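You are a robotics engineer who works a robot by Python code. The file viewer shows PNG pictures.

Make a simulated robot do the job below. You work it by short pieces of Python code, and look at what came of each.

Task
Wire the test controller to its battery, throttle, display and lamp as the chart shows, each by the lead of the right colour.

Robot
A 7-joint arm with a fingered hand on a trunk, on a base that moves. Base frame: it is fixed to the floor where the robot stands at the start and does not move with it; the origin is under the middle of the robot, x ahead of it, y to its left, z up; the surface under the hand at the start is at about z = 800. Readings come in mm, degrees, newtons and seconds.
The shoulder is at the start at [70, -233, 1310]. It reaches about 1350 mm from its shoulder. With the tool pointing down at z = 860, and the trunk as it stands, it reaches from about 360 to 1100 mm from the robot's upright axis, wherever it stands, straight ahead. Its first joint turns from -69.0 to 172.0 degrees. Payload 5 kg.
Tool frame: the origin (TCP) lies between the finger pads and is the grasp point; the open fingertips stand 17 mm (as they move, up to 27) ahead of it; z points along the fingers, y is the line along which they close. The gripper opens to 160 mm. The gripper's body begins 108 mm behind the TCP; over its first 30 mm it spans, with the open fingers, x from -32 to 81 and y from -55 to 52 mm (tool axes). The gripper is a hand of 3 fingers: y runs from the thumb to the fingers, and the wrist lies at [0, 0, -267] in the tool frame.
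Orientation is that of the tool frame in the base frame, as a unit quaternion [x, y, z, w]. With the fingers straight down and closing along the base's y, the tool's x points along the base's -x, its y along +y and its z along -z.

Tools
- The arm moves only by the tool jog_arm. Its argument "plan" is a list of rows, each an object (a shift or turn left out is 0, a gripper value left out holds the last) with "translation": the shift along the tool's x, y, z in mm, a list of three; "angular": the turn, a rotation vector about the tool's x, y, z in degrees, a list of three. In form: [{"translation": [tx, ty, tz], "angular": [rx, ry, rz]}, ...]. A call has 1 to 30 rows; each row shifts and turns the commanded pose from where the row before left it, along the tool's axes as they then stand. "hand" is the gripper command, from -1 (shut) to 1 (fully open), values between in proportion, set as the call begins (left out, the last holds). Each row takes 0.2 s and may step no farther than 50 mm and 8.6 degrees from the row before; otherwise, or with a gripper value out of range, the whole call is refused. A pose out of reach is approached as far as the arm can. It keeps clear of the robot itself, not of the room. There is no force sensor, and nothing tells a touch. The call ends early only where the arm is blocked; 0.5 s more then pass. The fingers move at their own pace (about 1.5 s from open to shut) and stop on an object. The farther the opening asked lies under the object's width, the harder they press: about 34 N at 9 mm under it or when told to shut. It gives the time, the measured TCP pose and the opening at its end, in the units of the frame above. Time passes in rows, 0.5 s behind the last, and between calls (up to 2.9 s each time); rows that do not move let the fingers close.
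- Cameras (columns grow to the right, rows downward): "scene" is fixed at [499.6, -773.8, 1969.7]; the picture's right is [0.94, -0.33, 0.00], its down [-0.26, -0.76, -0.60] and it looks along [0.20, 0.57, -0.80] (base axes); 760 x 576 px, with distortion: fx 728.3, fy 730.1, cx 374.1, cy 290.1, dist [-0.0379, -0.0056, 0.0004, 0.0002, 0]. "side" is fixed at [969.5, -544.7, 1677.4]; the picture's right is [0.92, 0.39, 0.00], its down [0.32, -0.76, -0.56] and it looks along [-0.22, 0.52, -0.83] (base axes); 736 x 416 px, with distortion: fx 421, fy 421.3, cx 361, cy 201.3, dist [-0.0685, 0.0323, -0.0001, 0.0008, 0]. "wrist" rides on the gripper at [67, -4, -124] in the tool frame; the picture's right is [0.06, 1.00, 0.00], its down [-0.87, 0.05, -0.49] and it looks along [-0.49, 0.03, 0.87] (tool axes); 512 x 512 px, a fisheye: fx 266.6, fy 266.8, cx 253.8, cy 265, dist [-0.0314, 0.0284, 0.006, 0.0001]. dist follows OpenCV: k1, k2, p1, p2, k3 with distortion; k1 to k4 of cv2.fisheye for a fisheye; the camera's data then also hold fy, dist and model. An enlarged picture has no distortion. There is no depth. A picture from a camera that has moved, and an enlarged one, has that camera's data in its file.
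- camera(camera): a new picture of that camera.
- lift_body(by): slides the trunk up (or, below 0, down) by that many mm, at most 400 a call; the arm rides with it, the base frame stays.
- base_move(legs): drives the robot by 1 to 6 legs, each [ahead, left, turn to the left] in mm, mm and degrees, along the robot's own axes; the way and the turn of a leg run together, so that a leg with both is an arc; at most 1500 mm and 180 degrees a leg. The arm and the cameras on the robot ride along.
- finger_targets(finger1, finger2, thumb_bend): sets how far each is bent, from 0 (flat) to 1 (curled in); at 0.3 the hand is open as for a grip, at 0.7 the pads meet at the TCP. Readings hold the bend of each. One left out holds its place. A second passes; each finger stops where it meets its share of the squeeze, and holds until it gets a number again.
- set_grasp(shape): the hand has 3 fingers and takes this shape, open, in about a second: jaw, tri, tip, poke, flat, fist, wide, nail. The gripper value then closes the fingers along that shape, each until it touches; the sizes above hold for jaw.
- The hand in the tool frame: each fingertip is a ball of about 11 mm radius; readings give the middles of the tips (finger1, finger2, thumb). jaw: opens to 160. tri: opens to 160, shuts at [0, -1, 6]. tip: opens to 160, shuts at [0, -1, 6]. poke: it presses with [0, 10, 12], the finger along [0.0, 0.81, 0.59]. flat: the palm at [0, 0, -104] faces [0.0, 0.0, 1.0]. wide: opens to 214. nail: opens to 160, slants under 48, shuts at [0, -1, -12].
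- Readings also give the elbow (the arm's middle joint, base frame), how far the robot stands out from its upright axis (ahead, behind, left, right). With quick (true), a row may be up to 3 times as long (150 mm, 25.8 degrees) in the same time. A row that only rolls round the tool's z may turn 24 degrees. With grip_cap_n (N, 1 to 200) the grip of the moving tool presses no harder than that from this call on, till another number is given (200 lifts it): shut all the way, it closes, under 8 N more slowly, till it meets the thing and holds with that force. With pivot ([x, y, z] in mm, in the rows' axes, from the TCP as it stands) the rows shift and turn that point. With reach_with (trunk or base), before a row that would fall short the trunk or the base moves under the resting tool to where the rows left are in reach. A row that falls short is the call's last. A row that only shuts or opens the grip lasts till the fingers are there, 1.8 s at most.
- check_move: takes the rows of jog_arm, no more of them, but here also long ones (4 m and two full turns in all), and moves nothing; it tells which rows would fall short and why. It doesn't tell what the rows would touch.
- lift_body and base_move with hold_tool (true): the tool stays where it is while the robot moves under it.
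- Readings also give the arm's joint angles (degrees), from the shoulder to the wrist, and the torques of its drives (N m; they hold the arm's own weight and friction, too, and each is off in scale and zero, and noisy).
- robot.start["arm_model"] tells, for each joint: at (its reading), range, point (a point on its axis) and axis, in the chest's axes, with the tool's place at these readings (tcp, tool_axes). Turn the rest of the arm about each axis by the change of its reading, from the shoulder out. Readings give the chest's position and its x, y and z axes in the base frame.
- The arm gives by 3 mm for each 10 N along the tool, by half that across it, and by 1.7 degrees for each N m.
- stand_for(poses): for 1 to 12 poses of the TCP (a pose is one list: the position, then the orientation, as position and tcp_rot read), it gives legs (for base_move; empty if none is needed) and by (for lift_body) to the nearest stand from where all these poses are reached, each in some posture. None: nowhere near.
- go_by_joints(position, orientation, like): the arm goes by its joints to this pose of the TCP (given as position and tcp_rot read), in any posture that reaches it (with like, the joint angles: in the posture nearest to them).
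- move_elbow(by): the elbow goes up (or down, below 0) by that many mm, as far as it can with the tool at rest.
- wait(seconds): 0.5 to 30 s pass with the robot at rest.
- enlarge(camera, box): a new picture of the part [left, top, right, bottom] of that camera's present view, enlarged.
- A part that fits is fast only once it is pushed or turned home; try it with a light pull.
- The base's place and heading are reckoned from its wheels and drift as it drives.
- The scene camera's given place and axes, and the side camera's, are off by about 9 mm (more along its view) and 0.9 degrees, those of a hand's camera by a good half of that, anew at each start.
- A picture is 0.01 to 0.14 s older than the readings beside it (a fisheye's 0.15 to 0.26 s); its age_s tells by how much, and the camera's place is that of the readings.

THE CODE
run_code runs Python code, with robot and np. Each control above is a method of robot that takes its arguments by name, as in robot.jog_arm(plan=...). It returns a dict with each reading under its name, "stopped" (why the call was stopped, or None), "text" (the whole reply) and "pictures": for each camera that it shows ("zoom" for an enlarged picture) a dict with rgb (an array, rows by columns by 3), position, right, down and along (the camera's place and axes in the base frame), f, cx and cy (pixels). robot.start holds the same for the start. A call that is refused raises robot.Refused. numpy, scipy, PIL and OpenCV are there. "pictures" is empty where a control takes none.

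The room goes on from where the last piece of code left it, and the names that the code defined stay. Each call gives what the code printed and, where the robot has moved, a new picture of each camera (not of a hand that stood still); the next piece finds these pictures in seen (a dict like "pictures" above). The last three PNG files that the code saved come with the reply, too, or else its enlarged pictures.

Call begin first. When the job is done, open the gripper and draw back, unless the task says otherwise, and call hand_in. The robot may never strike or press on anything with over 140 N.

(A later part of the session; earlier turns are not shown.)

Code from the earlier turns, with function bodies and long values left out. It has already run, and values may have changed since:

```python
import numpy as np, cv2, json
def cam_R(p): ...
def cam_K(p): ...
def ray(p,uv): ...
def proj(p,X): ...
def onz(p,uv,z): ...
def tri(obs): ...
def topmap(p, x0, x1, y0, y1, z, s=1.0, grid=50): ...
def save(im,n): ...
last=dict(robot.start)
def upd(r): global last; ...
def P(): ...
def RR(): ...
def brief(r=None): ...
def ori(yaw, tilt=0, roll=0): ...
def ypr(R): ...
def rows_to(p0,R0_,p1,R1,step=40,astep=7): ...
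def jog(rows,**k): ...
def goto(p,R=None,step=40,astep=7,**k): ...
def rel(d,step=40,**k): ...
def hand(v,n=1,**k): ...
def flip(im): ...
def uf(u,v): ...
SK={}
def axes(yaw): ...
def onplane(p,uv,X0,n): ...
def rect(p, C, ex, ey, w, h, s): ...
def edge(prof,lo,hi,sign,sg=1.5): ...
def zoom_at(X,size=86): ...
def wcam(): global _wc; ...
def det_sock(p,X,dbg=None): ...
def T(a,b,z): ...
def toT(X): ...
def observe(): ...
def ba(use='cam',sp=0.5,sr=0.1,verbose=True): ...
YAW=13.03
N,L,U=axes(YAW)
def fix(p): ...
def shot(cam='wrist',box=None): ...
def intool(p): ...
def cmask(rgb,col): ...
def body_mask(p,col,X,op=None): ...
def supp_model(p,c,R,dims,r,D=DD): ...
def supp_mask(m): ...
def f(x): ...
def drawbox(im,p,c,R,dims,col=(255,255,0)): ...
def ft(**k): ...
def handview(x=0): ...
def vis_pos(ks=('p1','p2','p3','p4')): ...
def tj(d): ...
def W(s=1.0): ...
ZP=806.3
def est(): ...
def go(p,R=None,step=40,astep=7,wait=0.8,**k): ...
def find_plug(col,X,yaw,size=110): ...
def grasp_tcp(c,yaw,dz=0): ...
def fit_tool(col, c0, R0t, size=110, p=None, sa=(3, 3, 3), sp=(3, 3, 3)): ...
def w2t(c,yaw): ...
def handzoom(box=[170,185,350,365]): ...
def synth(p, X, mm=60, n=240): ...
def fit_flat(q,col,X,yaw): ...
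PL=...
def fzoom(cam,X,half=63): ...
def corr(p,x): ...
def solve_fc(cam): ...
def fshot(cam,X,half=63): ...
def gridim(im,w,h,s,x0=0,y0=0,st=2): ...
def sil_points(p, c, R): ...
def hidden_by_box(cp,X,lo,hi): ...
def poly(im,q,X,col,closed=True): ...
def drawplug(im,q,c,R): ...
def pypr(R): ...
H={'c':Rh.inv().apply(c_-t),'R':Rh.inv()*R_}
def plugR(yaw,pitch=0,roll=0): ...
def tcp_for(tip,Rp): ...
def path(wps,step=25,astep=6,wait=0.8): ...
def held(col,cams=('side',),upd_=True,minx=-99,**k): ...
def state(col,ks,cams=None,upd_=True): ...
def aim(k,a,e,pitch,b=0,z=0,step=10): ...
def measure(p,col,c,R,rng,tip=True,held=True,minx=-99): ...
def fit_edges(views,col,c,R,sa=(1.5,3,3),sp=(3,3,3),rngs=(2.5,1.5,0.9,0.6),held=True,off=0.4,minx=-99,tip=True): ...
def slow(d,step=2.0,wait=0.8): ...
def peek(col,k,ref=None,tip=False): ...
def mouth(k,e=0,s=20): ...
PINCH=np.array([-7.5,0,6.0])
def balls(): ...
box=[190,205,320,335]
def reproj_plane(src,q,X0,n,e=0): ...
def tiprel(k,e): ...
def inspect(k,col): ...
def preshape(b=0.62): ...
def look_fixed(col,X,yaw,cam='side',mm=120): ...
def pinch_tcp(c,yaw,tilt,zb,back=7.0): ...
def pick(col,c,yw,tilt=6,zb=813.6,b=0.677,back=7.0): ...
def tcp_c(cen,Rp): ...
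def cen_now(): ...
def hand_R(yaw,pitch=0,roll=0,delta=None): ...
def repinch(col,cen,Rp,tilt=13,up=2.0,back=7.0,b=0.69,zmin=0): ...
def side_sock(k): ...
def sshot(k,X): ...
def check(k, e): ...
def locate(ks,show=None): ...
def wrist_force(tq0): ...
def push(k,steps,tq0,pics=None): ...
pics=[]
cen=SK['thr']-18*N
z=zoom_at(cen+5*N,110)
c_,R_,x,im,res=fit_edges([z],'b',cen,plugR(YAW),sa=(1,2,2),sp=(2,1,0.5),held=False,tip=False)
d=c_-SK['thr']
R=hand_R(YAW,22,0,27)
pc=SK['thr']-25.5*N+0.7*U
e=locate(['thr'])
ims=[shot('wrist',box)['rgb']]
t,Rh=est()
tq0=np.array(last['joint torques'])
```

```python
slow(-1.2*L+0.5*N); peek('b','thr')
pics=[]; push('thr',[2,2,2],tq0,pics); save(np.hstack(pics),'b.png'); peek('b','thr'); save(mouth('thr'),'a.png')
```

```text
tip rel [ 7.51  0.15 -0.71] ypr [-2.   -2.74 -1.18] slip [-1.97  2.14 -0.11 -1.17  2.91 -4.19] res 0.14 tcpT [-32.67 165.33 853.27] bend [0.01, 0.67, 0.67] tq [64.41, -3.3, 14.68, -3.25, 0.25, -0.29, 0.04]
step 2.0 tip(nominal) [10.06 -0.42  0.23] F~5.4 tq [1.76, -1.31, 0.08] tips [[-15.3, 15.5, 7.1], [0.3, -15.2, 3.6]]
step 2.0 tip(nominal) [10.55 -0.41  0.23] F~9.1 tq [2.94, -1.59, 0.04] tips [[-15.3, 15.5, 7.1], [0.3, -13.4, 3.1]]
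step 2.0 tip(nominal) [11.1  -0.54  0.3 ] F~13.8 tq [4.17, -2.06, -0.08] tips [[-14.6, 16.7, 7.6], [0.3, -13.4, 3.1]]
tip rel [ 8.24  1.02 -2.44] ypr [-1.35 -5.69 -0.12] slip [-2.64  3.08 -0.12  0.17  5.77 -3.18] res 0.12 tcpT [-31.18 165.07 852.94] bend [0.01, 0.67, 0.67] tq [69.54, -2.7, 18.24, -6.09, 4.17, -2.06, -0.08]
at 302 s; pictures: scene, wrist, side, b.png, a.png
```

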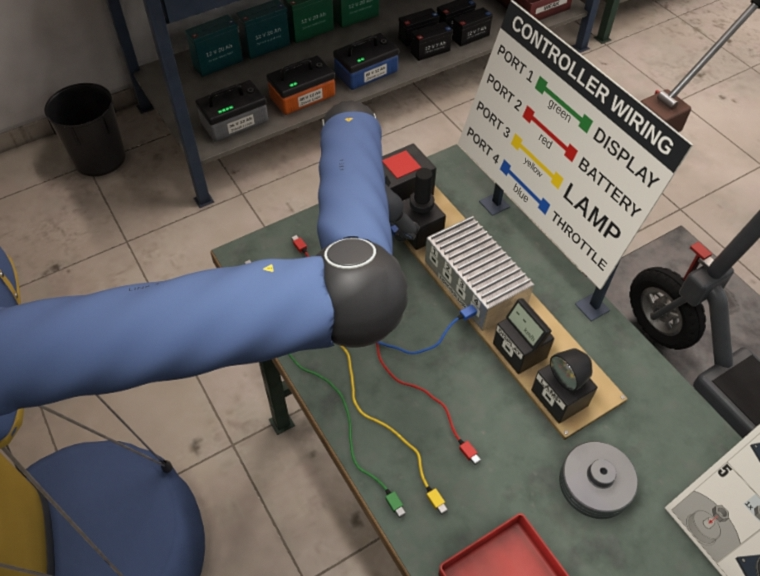

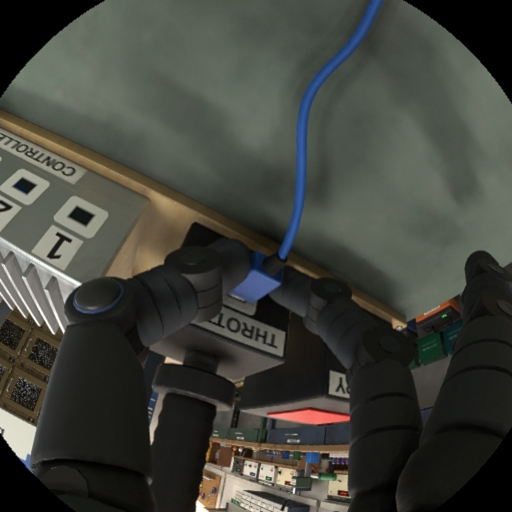

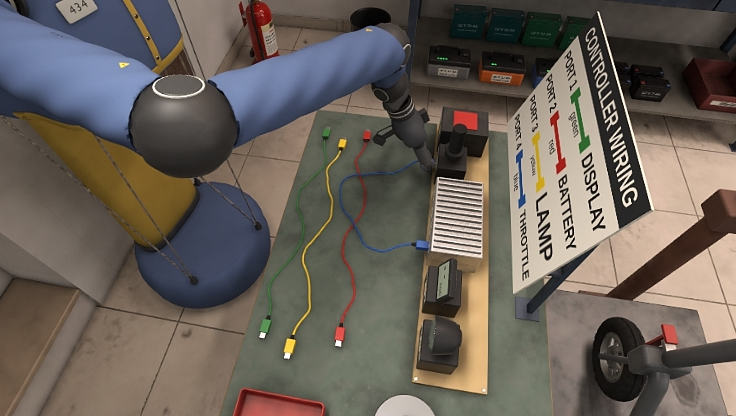

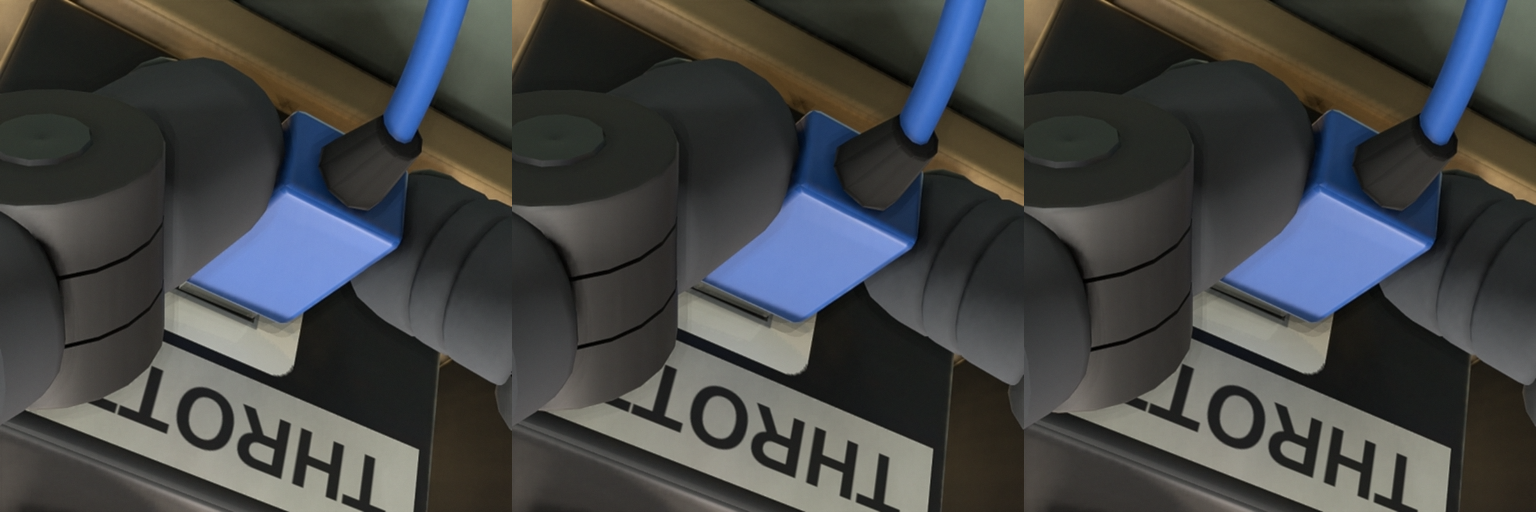

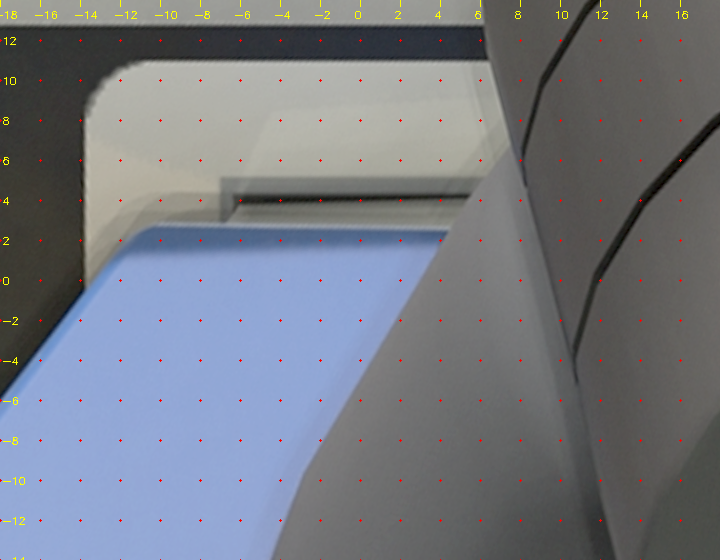

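```python
slow(-1.3*U-0.3*L); peek('b','thr')
pics=[]
for i in range(3):
    a0=tiprel('thr',0)[0][0]; f0=wrist_force(tq0); push('thr',[1.5],tq0,pics)
    if tiprel('thr',0)[0][0]-a0>2 or wrist_force(tq0)<f0-2: break
save(np.hstack(pics),'b.png'); peek('b','thr'); save(mouth('thr'),'a.png')
```

```text
Traceback (most recent call last):
  File "code66", line 2, in <module>
    slow(-1.3*U-0.3*L); peek('b','thr')
                        ~~~~^^^^^^^^^^^
  File "code31", line 8, in peek
    c_,R_,x,im,res=fit_edges([vw],col,cw,Rw,sp=(2,1.5,0.7),tip=tip)
                   ~~~~~~~~~^^^^^^^^^^^^^^^^^^^^^^^^^^^^^^^^^^^^^^^
  File "code30", line 47, in fit_edges
    s=least_squares(f,x,loss='soft_l1',f_scale=1.0); x=s.x
  File "code30", line 46, in f
    return np.r_[np.concatenate(r),x[:3]/np.array(sp),x[3:6]/np.array(sa),x[6:]/off]
                 ~~~~~~~~~~~~~~^^^
ValueError: need at least one array to concatenate
at 303 s; pictures: scene, wrist, side, 830_zoom.png
```

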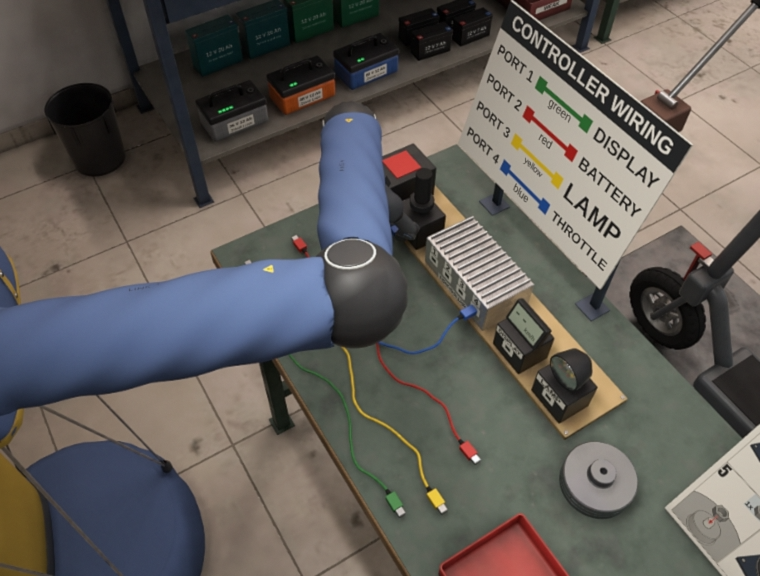

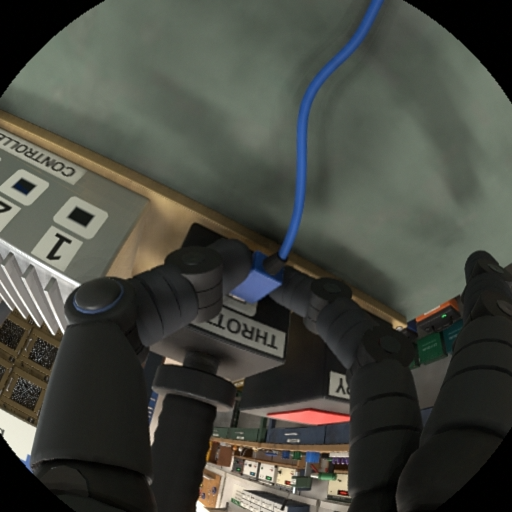

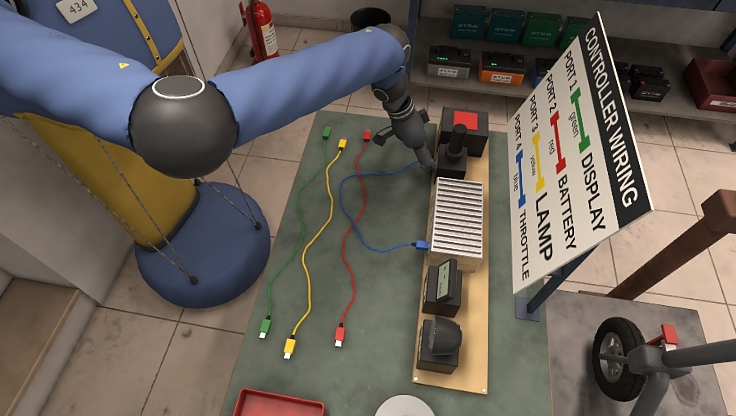

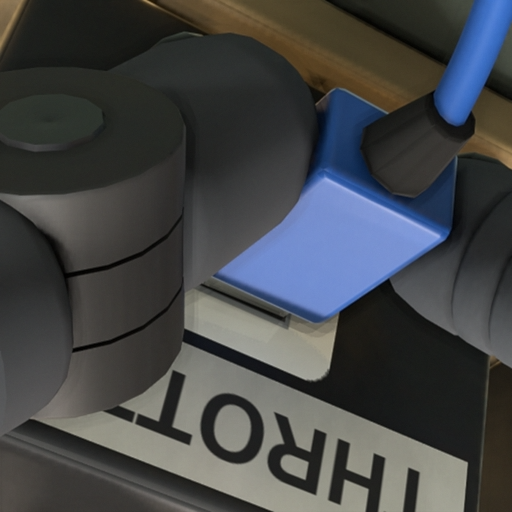

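```python
print(wrist_force(tq0))
pics=[]
for i in range(3):
    a0=tiprel('thr',0)[0][0]; f0=wrist_force(tq0); push('thr',[1.5],tq0,pics)
    if tiprel('thr',0)[0][0]-a0>2 or wrist_force(tq0)<f0-2: break
save(np.hstack(pics),'b.png'); save(mouth('thr'),'a.png')
```

```text
11.883291632684726
step 1.5 tip(nominal) [12.86 -0.45 -0.73] F~14.7 tq [4.27, -2.33, -0.14] tips [[-14.6, 16.7, 7.6], [0.0, -14.5, 2.8]]
at 304 s; pictures: scene, wrist, side, b.png, a.png
```

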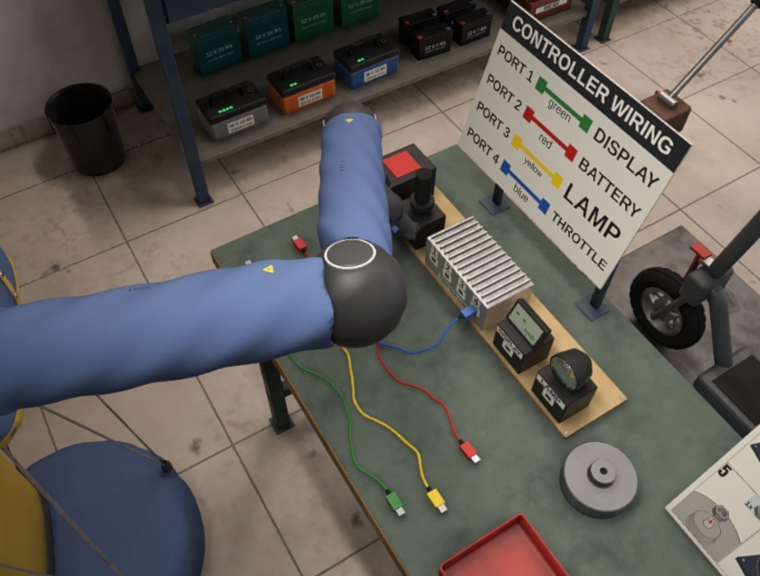

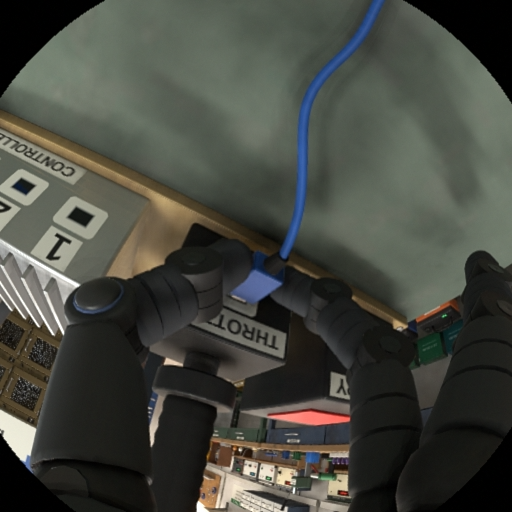

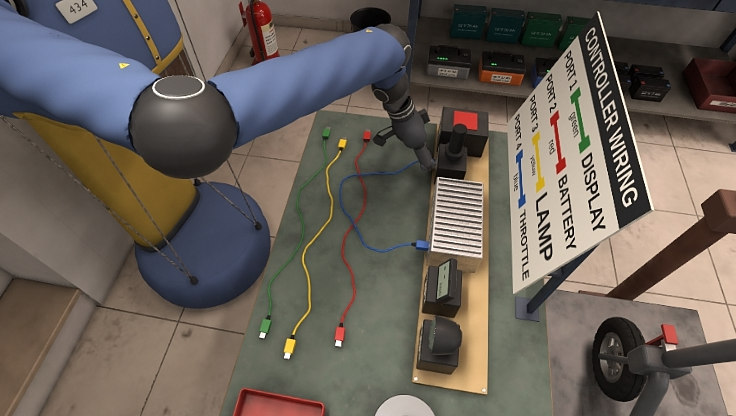

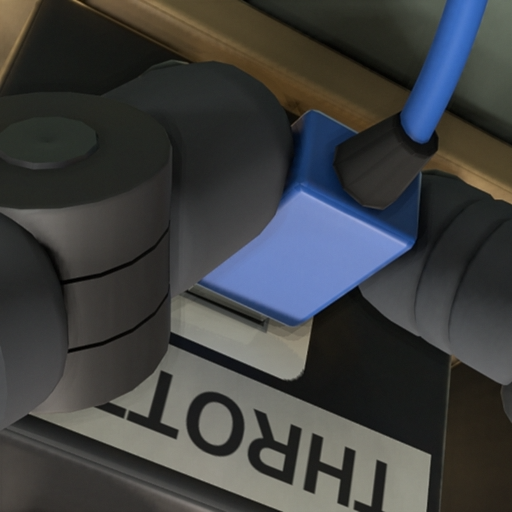

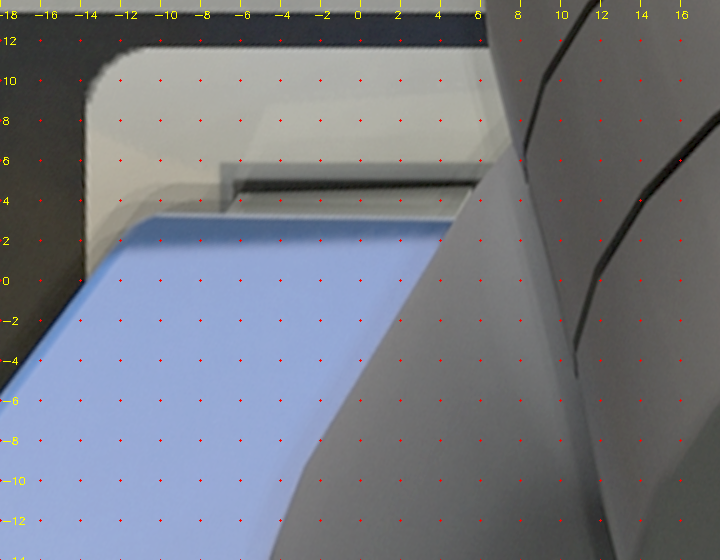

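```python
pics=[]
for i in range(3):
    f0=wrist_force(tq0); push('thr',[1.5],tq0,pics)
    if wrist_force(tq0)<f0-2 or wrist_force(tq0)>22: break
save(np.hstack(pics),'b.png'); save(mouth('thr'),'a.png')
```

```text
step 1.5 tip(nominal) [12.27 -1.16 -0.6 ] F~17.0 tq [4.72, -2.76, 0.09] tips [[-14.3, 16.4, 8.5], [0.2, -13.3, 1.9]]
step 1.5 tip(nominal) [12.86 -0.9  -0.89] F~18.8 tq [5.2, -2.94, -0.12] tips [[-14.3, 16.4, 8.5], [0.2, -13.3, 1.9]]
step 1.5 tip(nominal) [19.75 -0.53 -1.19] F~4.4 tq [0.75, -1.24, -0.24] tips [[-14.6, 14.0, 7.6], [-0.1, -16.7, 8.5]]
at 308 s; pictures: scene, wrist, side, b.png, a.png
```

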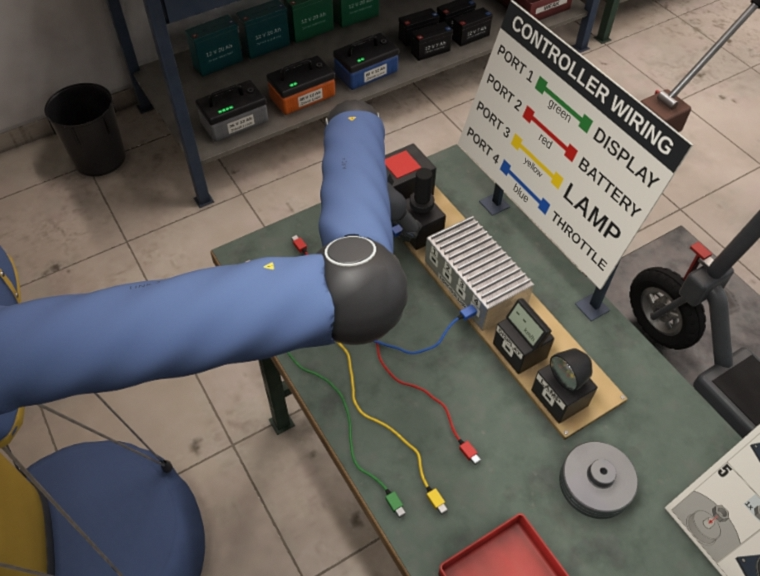

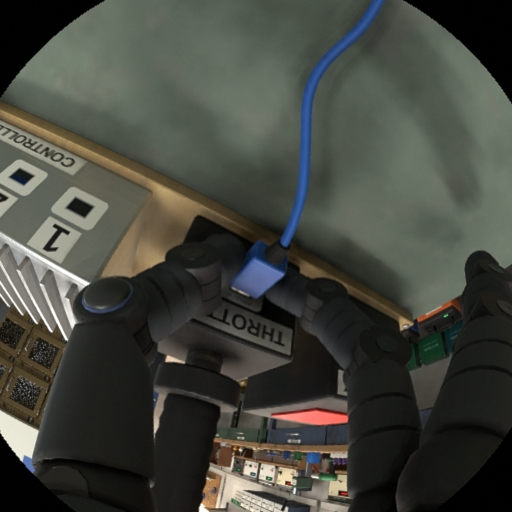

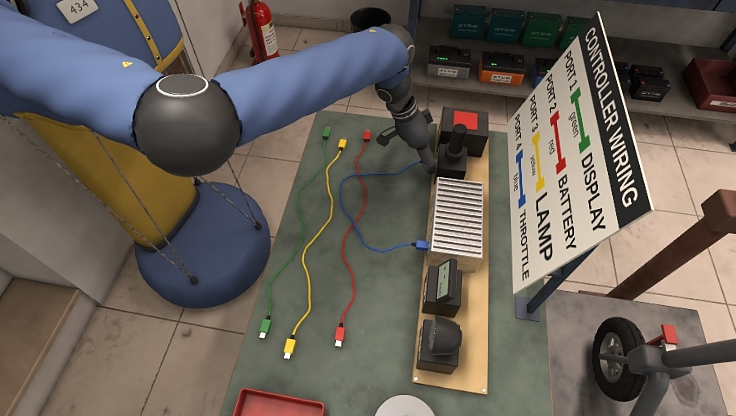

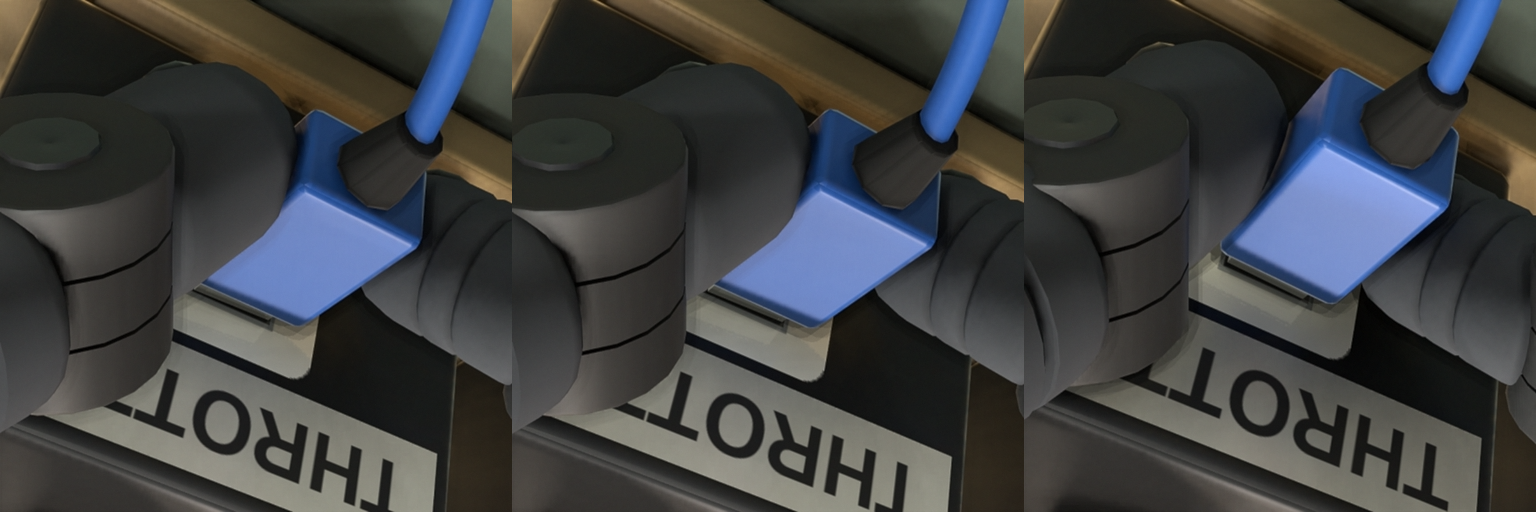

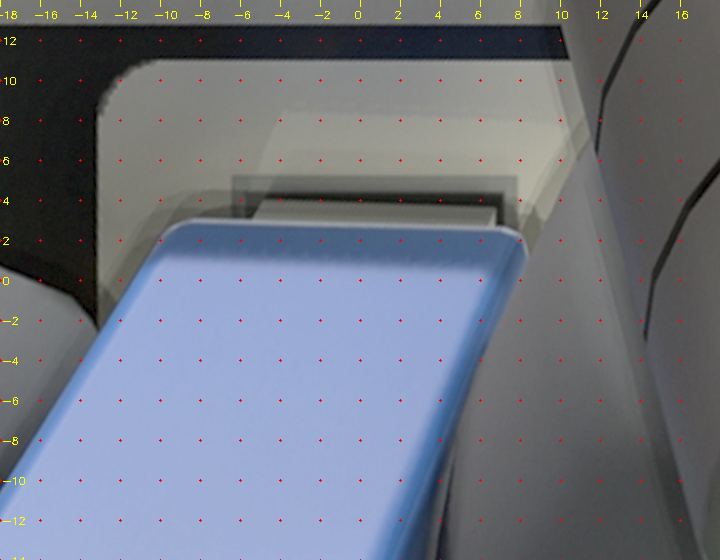

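```python
slow(-1.5*N)
ft(finger2=0.635,thumb_bend=0.64); W(0.5)
def straddle(k,depth_short=2.7,tilt=18):
    R=hand_R(YAW,tilt,0,28.5); rear=SK[k]-(29+depth_short)*N; pc=rear-12*N-0.7*L+0.3*U
    t,Rh=est(); d=(pc-(t+Rh.apply(PINCH)))@N; slow(d*N,3,0.5)
    go(pc-R.apply(PINCH),R,step=3,astep=2.5); e=locate([k]); t,Rh=est(); slow(pc-e-(t+Rh.apply(PINCH)))
    ims=[shot('wrist',box)['rgb']]
    ft(finger2=0.665,thumb_bend=0.665); ft(finger2=0.69,thumb_bend=0.695); W(0.5); brief(); ims.append(shot('wrist',box)['rgb'])
    t,Rh=est(); H.update(c=Rh.inv().apply(rear+14*N-3*N-t),R=Rh.inv()*plugR(YAW)); print('balls',toT(balls()[1:])-toT(SK[k]))
    return ims
ims=straddle('thr'); tq0=np.array(last['joint torques']); ims.append(cv2.resize(mouth('thr'),(658,512))); save(np.hstack(ims),'a.png')
```

```text
thr ok hole -0.01 -0.26 bezel -0.27 -0.34
t 319.1 pos [828.7, 138.3, 853.5] ypr [42.72 16.56 -7.38] w 127.0 bend [0.01, 0.69, 0.69] tips [[15.1, 125.7, -16.5], [-15.3, 13.8, 4.7], [-0.1, -14.7, 5.0]] stop None
balls [[-42.99  15.77   1.37]
 [-42.43 -16.5    0.23]]
at 319 s; pictures: scene, wrist, side, a.png
```

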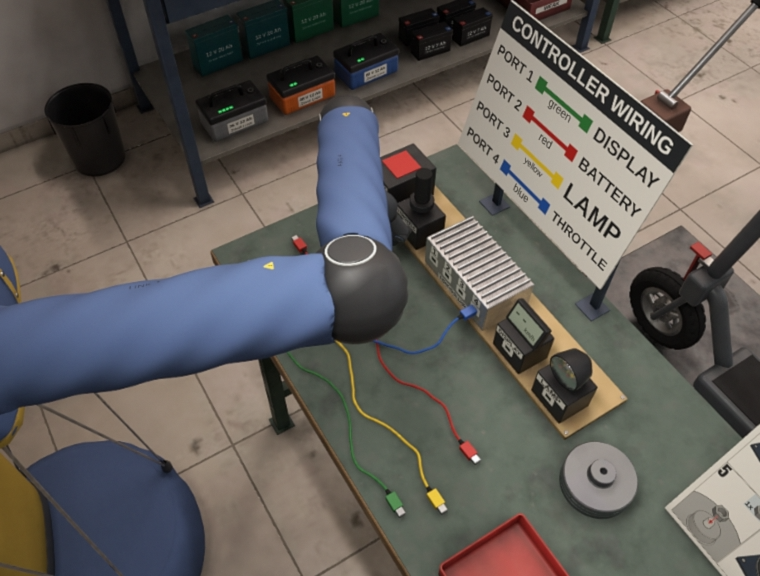

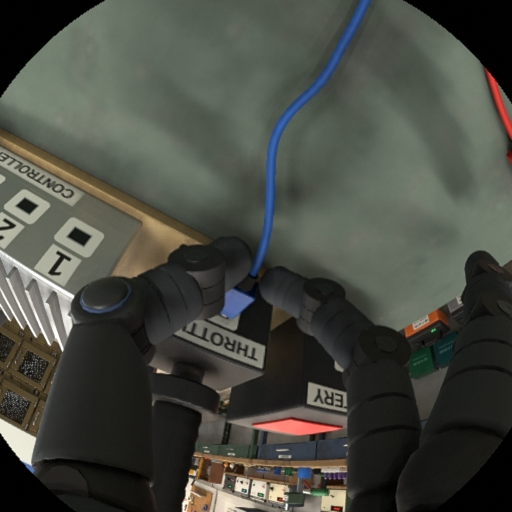

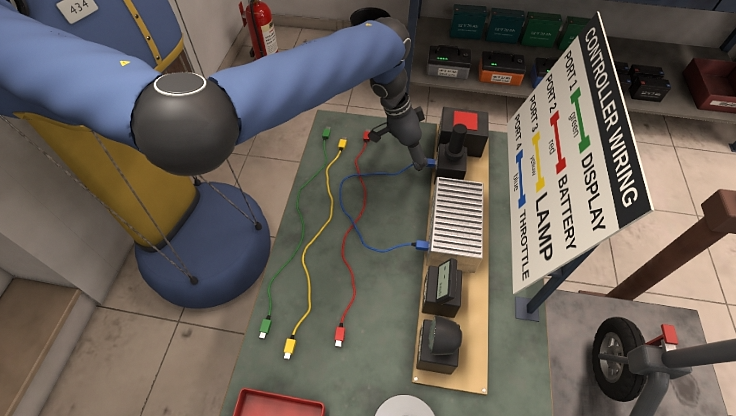

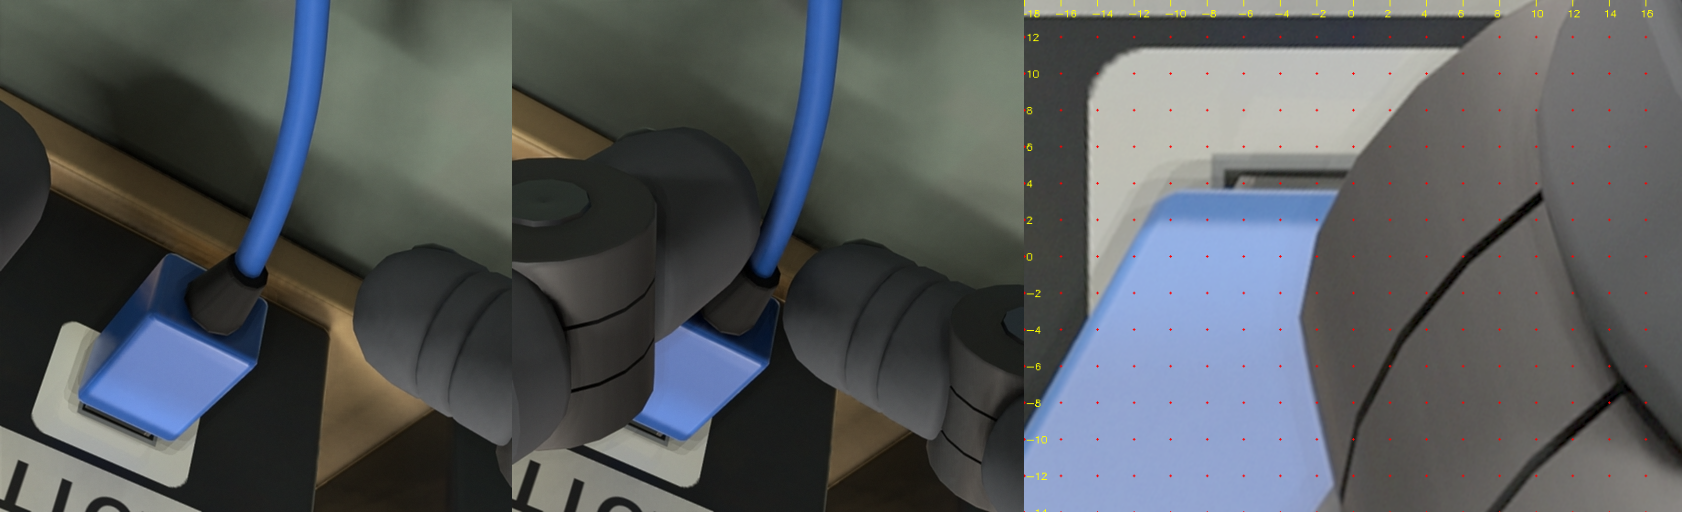

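```python
ft(finger2=0.703,thumb_bend=0.705); W(0.5); print(toT(balls()[1:])-toT(SK['thr'])); tq0=np.array(last['joint torques'])
pics=[]
for i in range(8):
    f0=wrist_force(tq0); push('thr',[2],tq0,pics)
    if wrist_force(tq0)<f0-3 or wrist_force(tq0)>27: break
save(np.hstack(pics[-3:]),'b.png'); save(mouth('thr'),'a.png')
```

```text
[[-41.15  13.56  -0.65]
 [-44.5  -13.84  -0.18]]
step 2.0 tip(nominal) [ 6.63 -0.39  0.78] F~1.7 tq [1.42, -0.58, -0.05] tips [[-14.6, 11.3, 5.5], [0.5, -11.5, 4.9]]
step 2.0 tip(nominal) [7.93 0.18 0.57] F~3.2 tq [1.42, -1.02, 0.1] tips [[-15.5, 11.6, 7.4], [0.1, -12.0, 6.1]]
step 2.0 tip(nominal) [ 9.3  -0.7  -0.21] F~3.8 tq [1.75, -1.02, 0.0] tips [[-15.1, 11.9, 7.0], [-1.2, -13.0, 5.5]]
step 2.0 tip(nominal) [10.13 -0.23  0.54] F~6.1 tq [1.87, -1.69, -0.15] tips [[-15.3, 12.4, 8.7], [-0.1, -8.9, 3.8]]
step 2.0 tip(nominal) [13.25 -1.03 -0.24] F~3.6 tq [1.97, -0.71, 0.1] tips [[-15.5, 13.6, 6.3], [-0.7, -5.5, 2.1]]
step 2.0 tip(nominal) [13.61 -1.01 -0.18] F~8.4 tq [2.66, -1.88, 0.09] tips [[-15.5, 13.6, 6.3], [-0.7, -5.5, 2.1]]
step 2.0 tip(nominal) [21.69 -1.87  0.63] F~4.6 tq [0.51, 0.86, -0.23] tips [[-14.7, 14.7, 6.7], [-0.1, -16.1, 5.9]]
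at 332 s; pictures: scene, wrist, side, b.png, a.png
```

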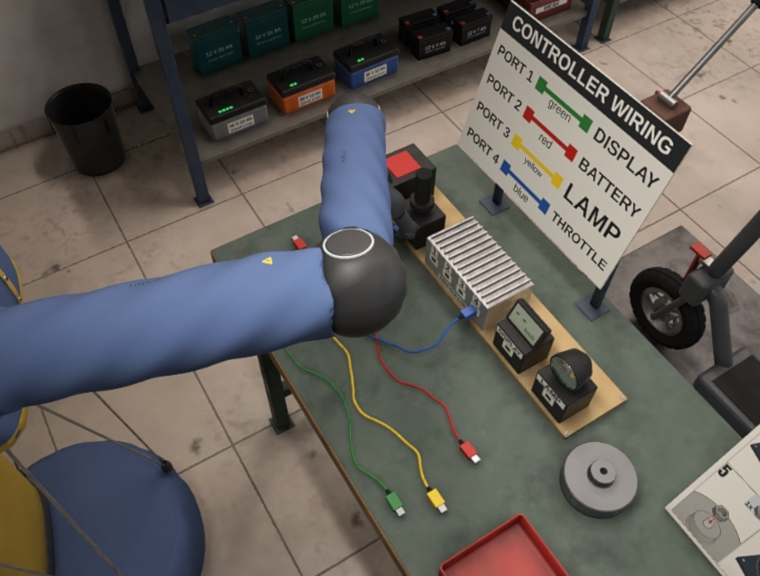

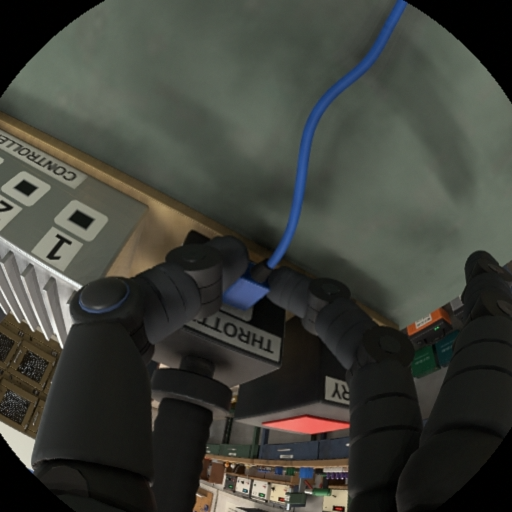

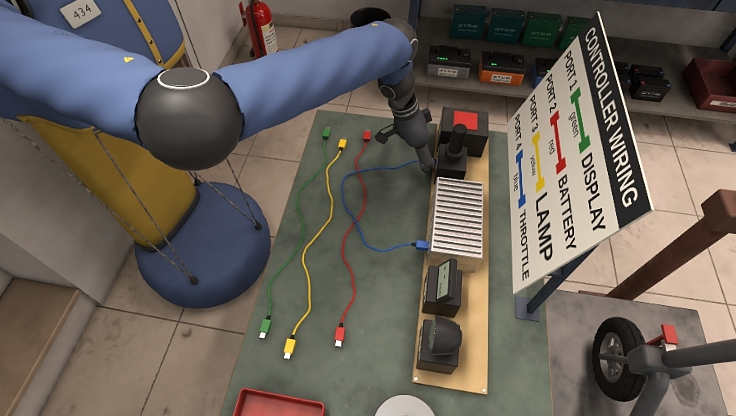

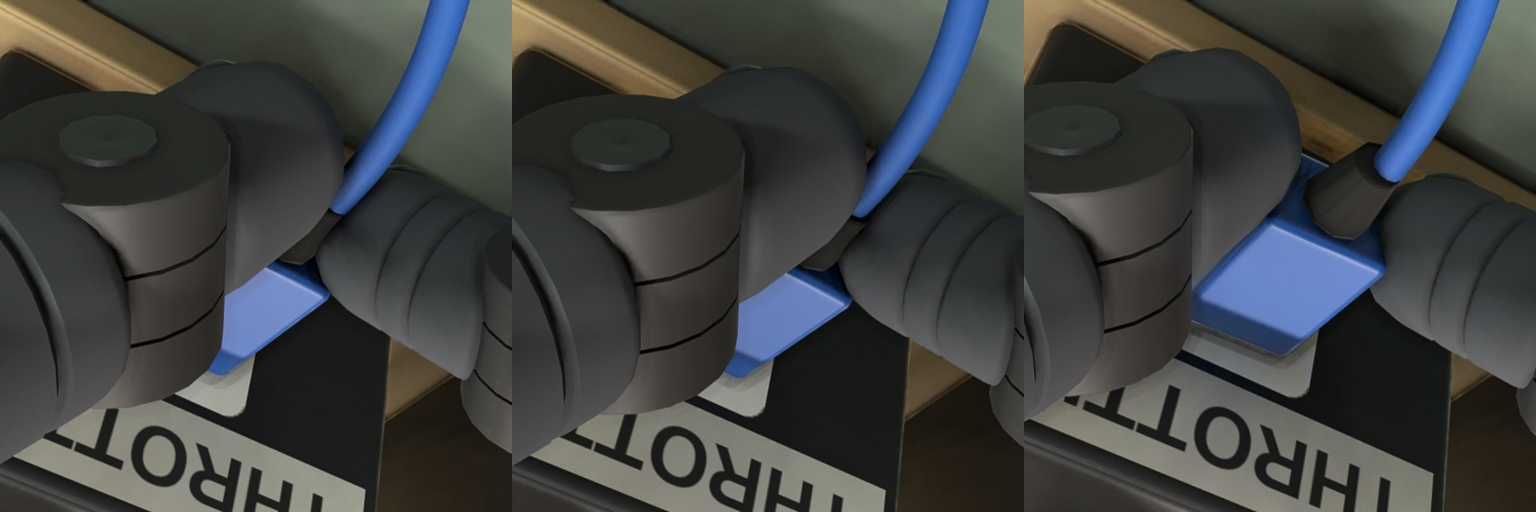

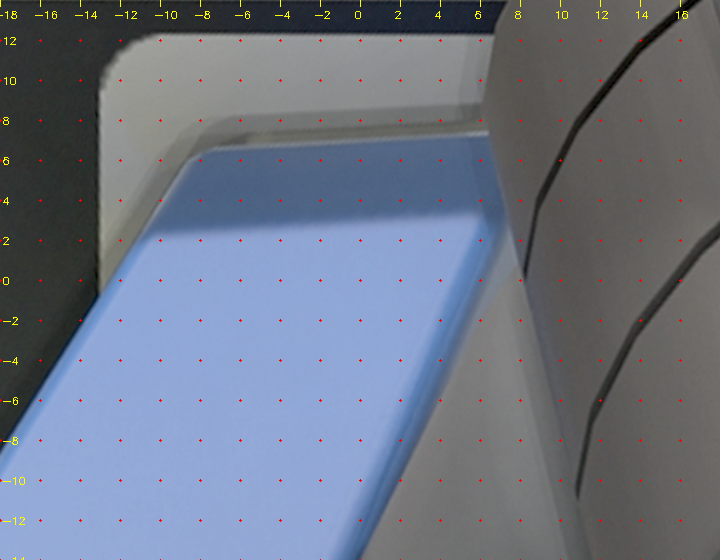

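```python
ft(finger2=0.635,thumb_bend=0.64); W(0.5)
slow(-8*N+10*U,4,0.5); slow(-45*N+40*U,12)
def seat(ks):
    out=[]
    for k in ks:
        p=sshot(k,SK[k]-10*N); im=rect(p,SK[k]-14*N+6.5*U,N,L,44,36,10); out.append(gridim(im,44,36,10,-14,0,4))
    return out
save(np.hstack(seat(['thr','p4'])),'a.png')
```

```text
at 337 s; pictures: scene, wrist, side, a.png
```

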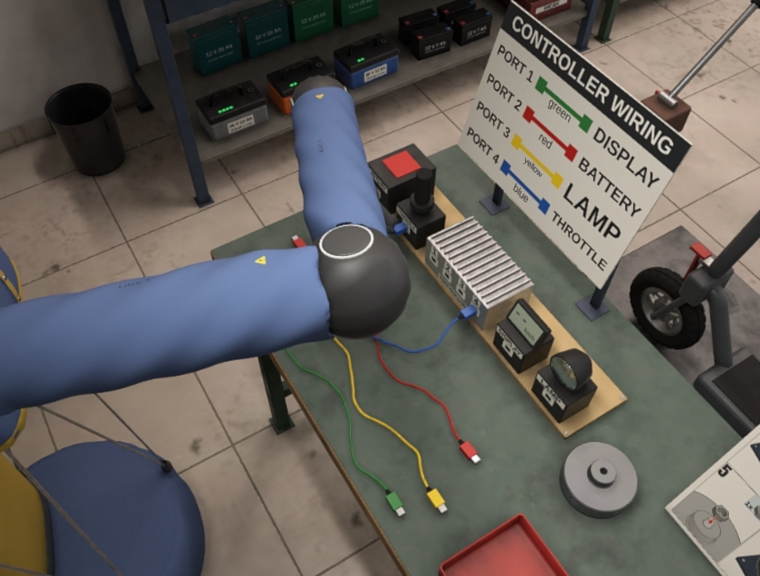

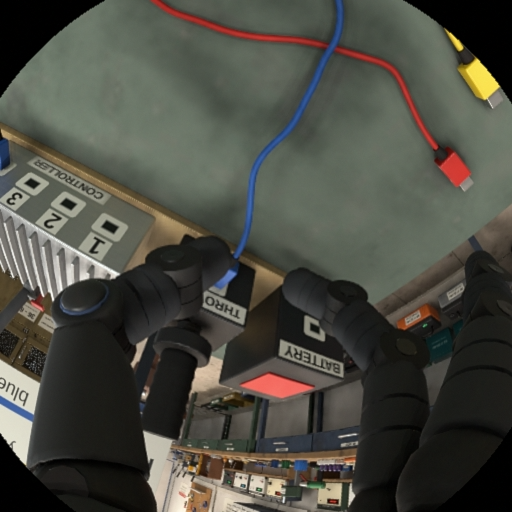

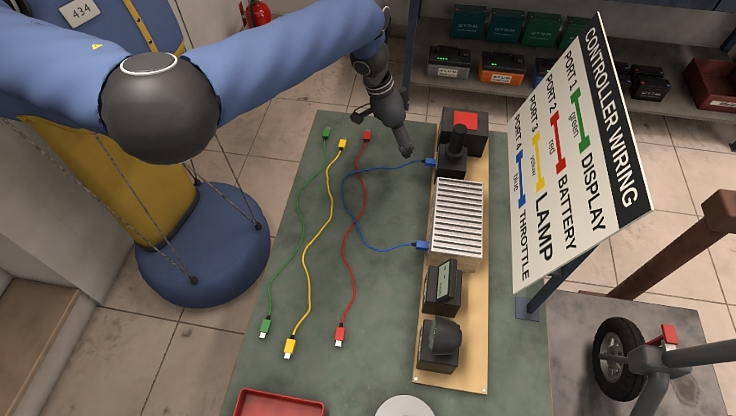

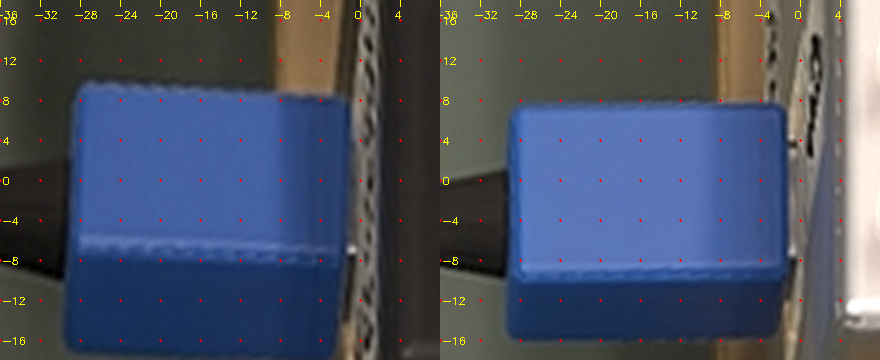

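```python
brief(); preshape(0.62); brief()
c=np.r_[PL['rL'][:2],ZP]; yw=105.6
p,R=pinch_tcp(c,yw,6,870)
path([(T(-150,230,915),hand_R(70,8)),(p,R)],step=25,astep=7)
c,yw,im=find_plug('r',c,yw); cy,yy,im2=find_plug('y',np.r_[PL['yL'][:2],ZP],102.4); save(np.hstack([im,im2]),'b.png')
ims=pick('r',c,yw)
slow(12*U,3); brief(); ims.append(shot('wrist',box)['rgb']); save(np.hstack(ims),'a.png')
c_,R_,im=held('r',('side',),True); save(im,'c.png')
```

```text
t 337.3 pos [789.8, 130.3, 904.1] ypr [42.7  16.6  -7.27] w 137.4 bend [0.01, 0.63, 0.64] tips [[15.1, 125.7, -16.5], [-14.6, 25.7, 5.5], [-0.6, -23.4, 5.0]] stop None
t 338.1 pos [789.7, 130.3, 904.1] ypr [42.7  16.6  -7.27] w 140.9 bend [0.01, 0.62, 0.62] tips [[15.1, 125.7, -16.5], [-15.0, 26.6, 6.9], [0.2, -27.9, 5.1]] stop None
plug r [664.53 209.73 806.3 ] T [-194.84  271.6   806.3 ] yaw 104.7 res 0.66
plug y [613.37 156.25 806.3 ] T [-256.74  231.03  806.3 ] yaw 100.4 res 0.85
plug r [665.45 211.26 806.3 ] T [-193.61  272.88  806.3 ] yaw 104.9 res 0.83
fit [-1.84 -0.05  1.17 -0.    0.01  0.27] res 0.3804117805857106 move [ 0.62 -0.43 -1.96]
balls z [834.24 815.16 815.97] tq [59.32, -3.9, 14.34, -3.42, 0.71, 0.2, -0.06]
t 349.6 pos [671.0, 194.8, 820.6] ypr [127.37   5.94  -0.64] w 131.7 bend [0.01, 0.67, 0.66] tips [[15.1, 125.7, -16.5], [-15.0, 16.7, 6.0], [-0.4, -19.1, 4.8]] stop None
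balls z [834.29 816.21 816.29] tq [57.49, -2.26, 14.55, -4.02, 0.74, 0.14, -0.12]
t 351.5 pos [671.9, 195.8, 832.0] ypr [127.37   5.94  -0.64] w 131.6 bend [0.01, 0.67, 0.66] tips [[15.1, 125.7, -16.5], [-15.0, 16.7, 6.0], [-0.4, -19.1, 4.8]] stop None
wrist: tipT [-194.24  289.35  798.28] ypr [ 91.88 -50.41   0.09] change [-0.06  0.34  0.03  0.06 50.39 -0.05] res 0.11
multi: tipT [-196.4   291.02  800.01] ypr [ 98.11 -40.42   4.73] offs [ 0.09  0.03 -0.  ] res 0.14
in tool [-13.06  -3.06  17.4 ]
at 352 s; pictures: scene, wrist, side, b.png, a.png, c.png
```

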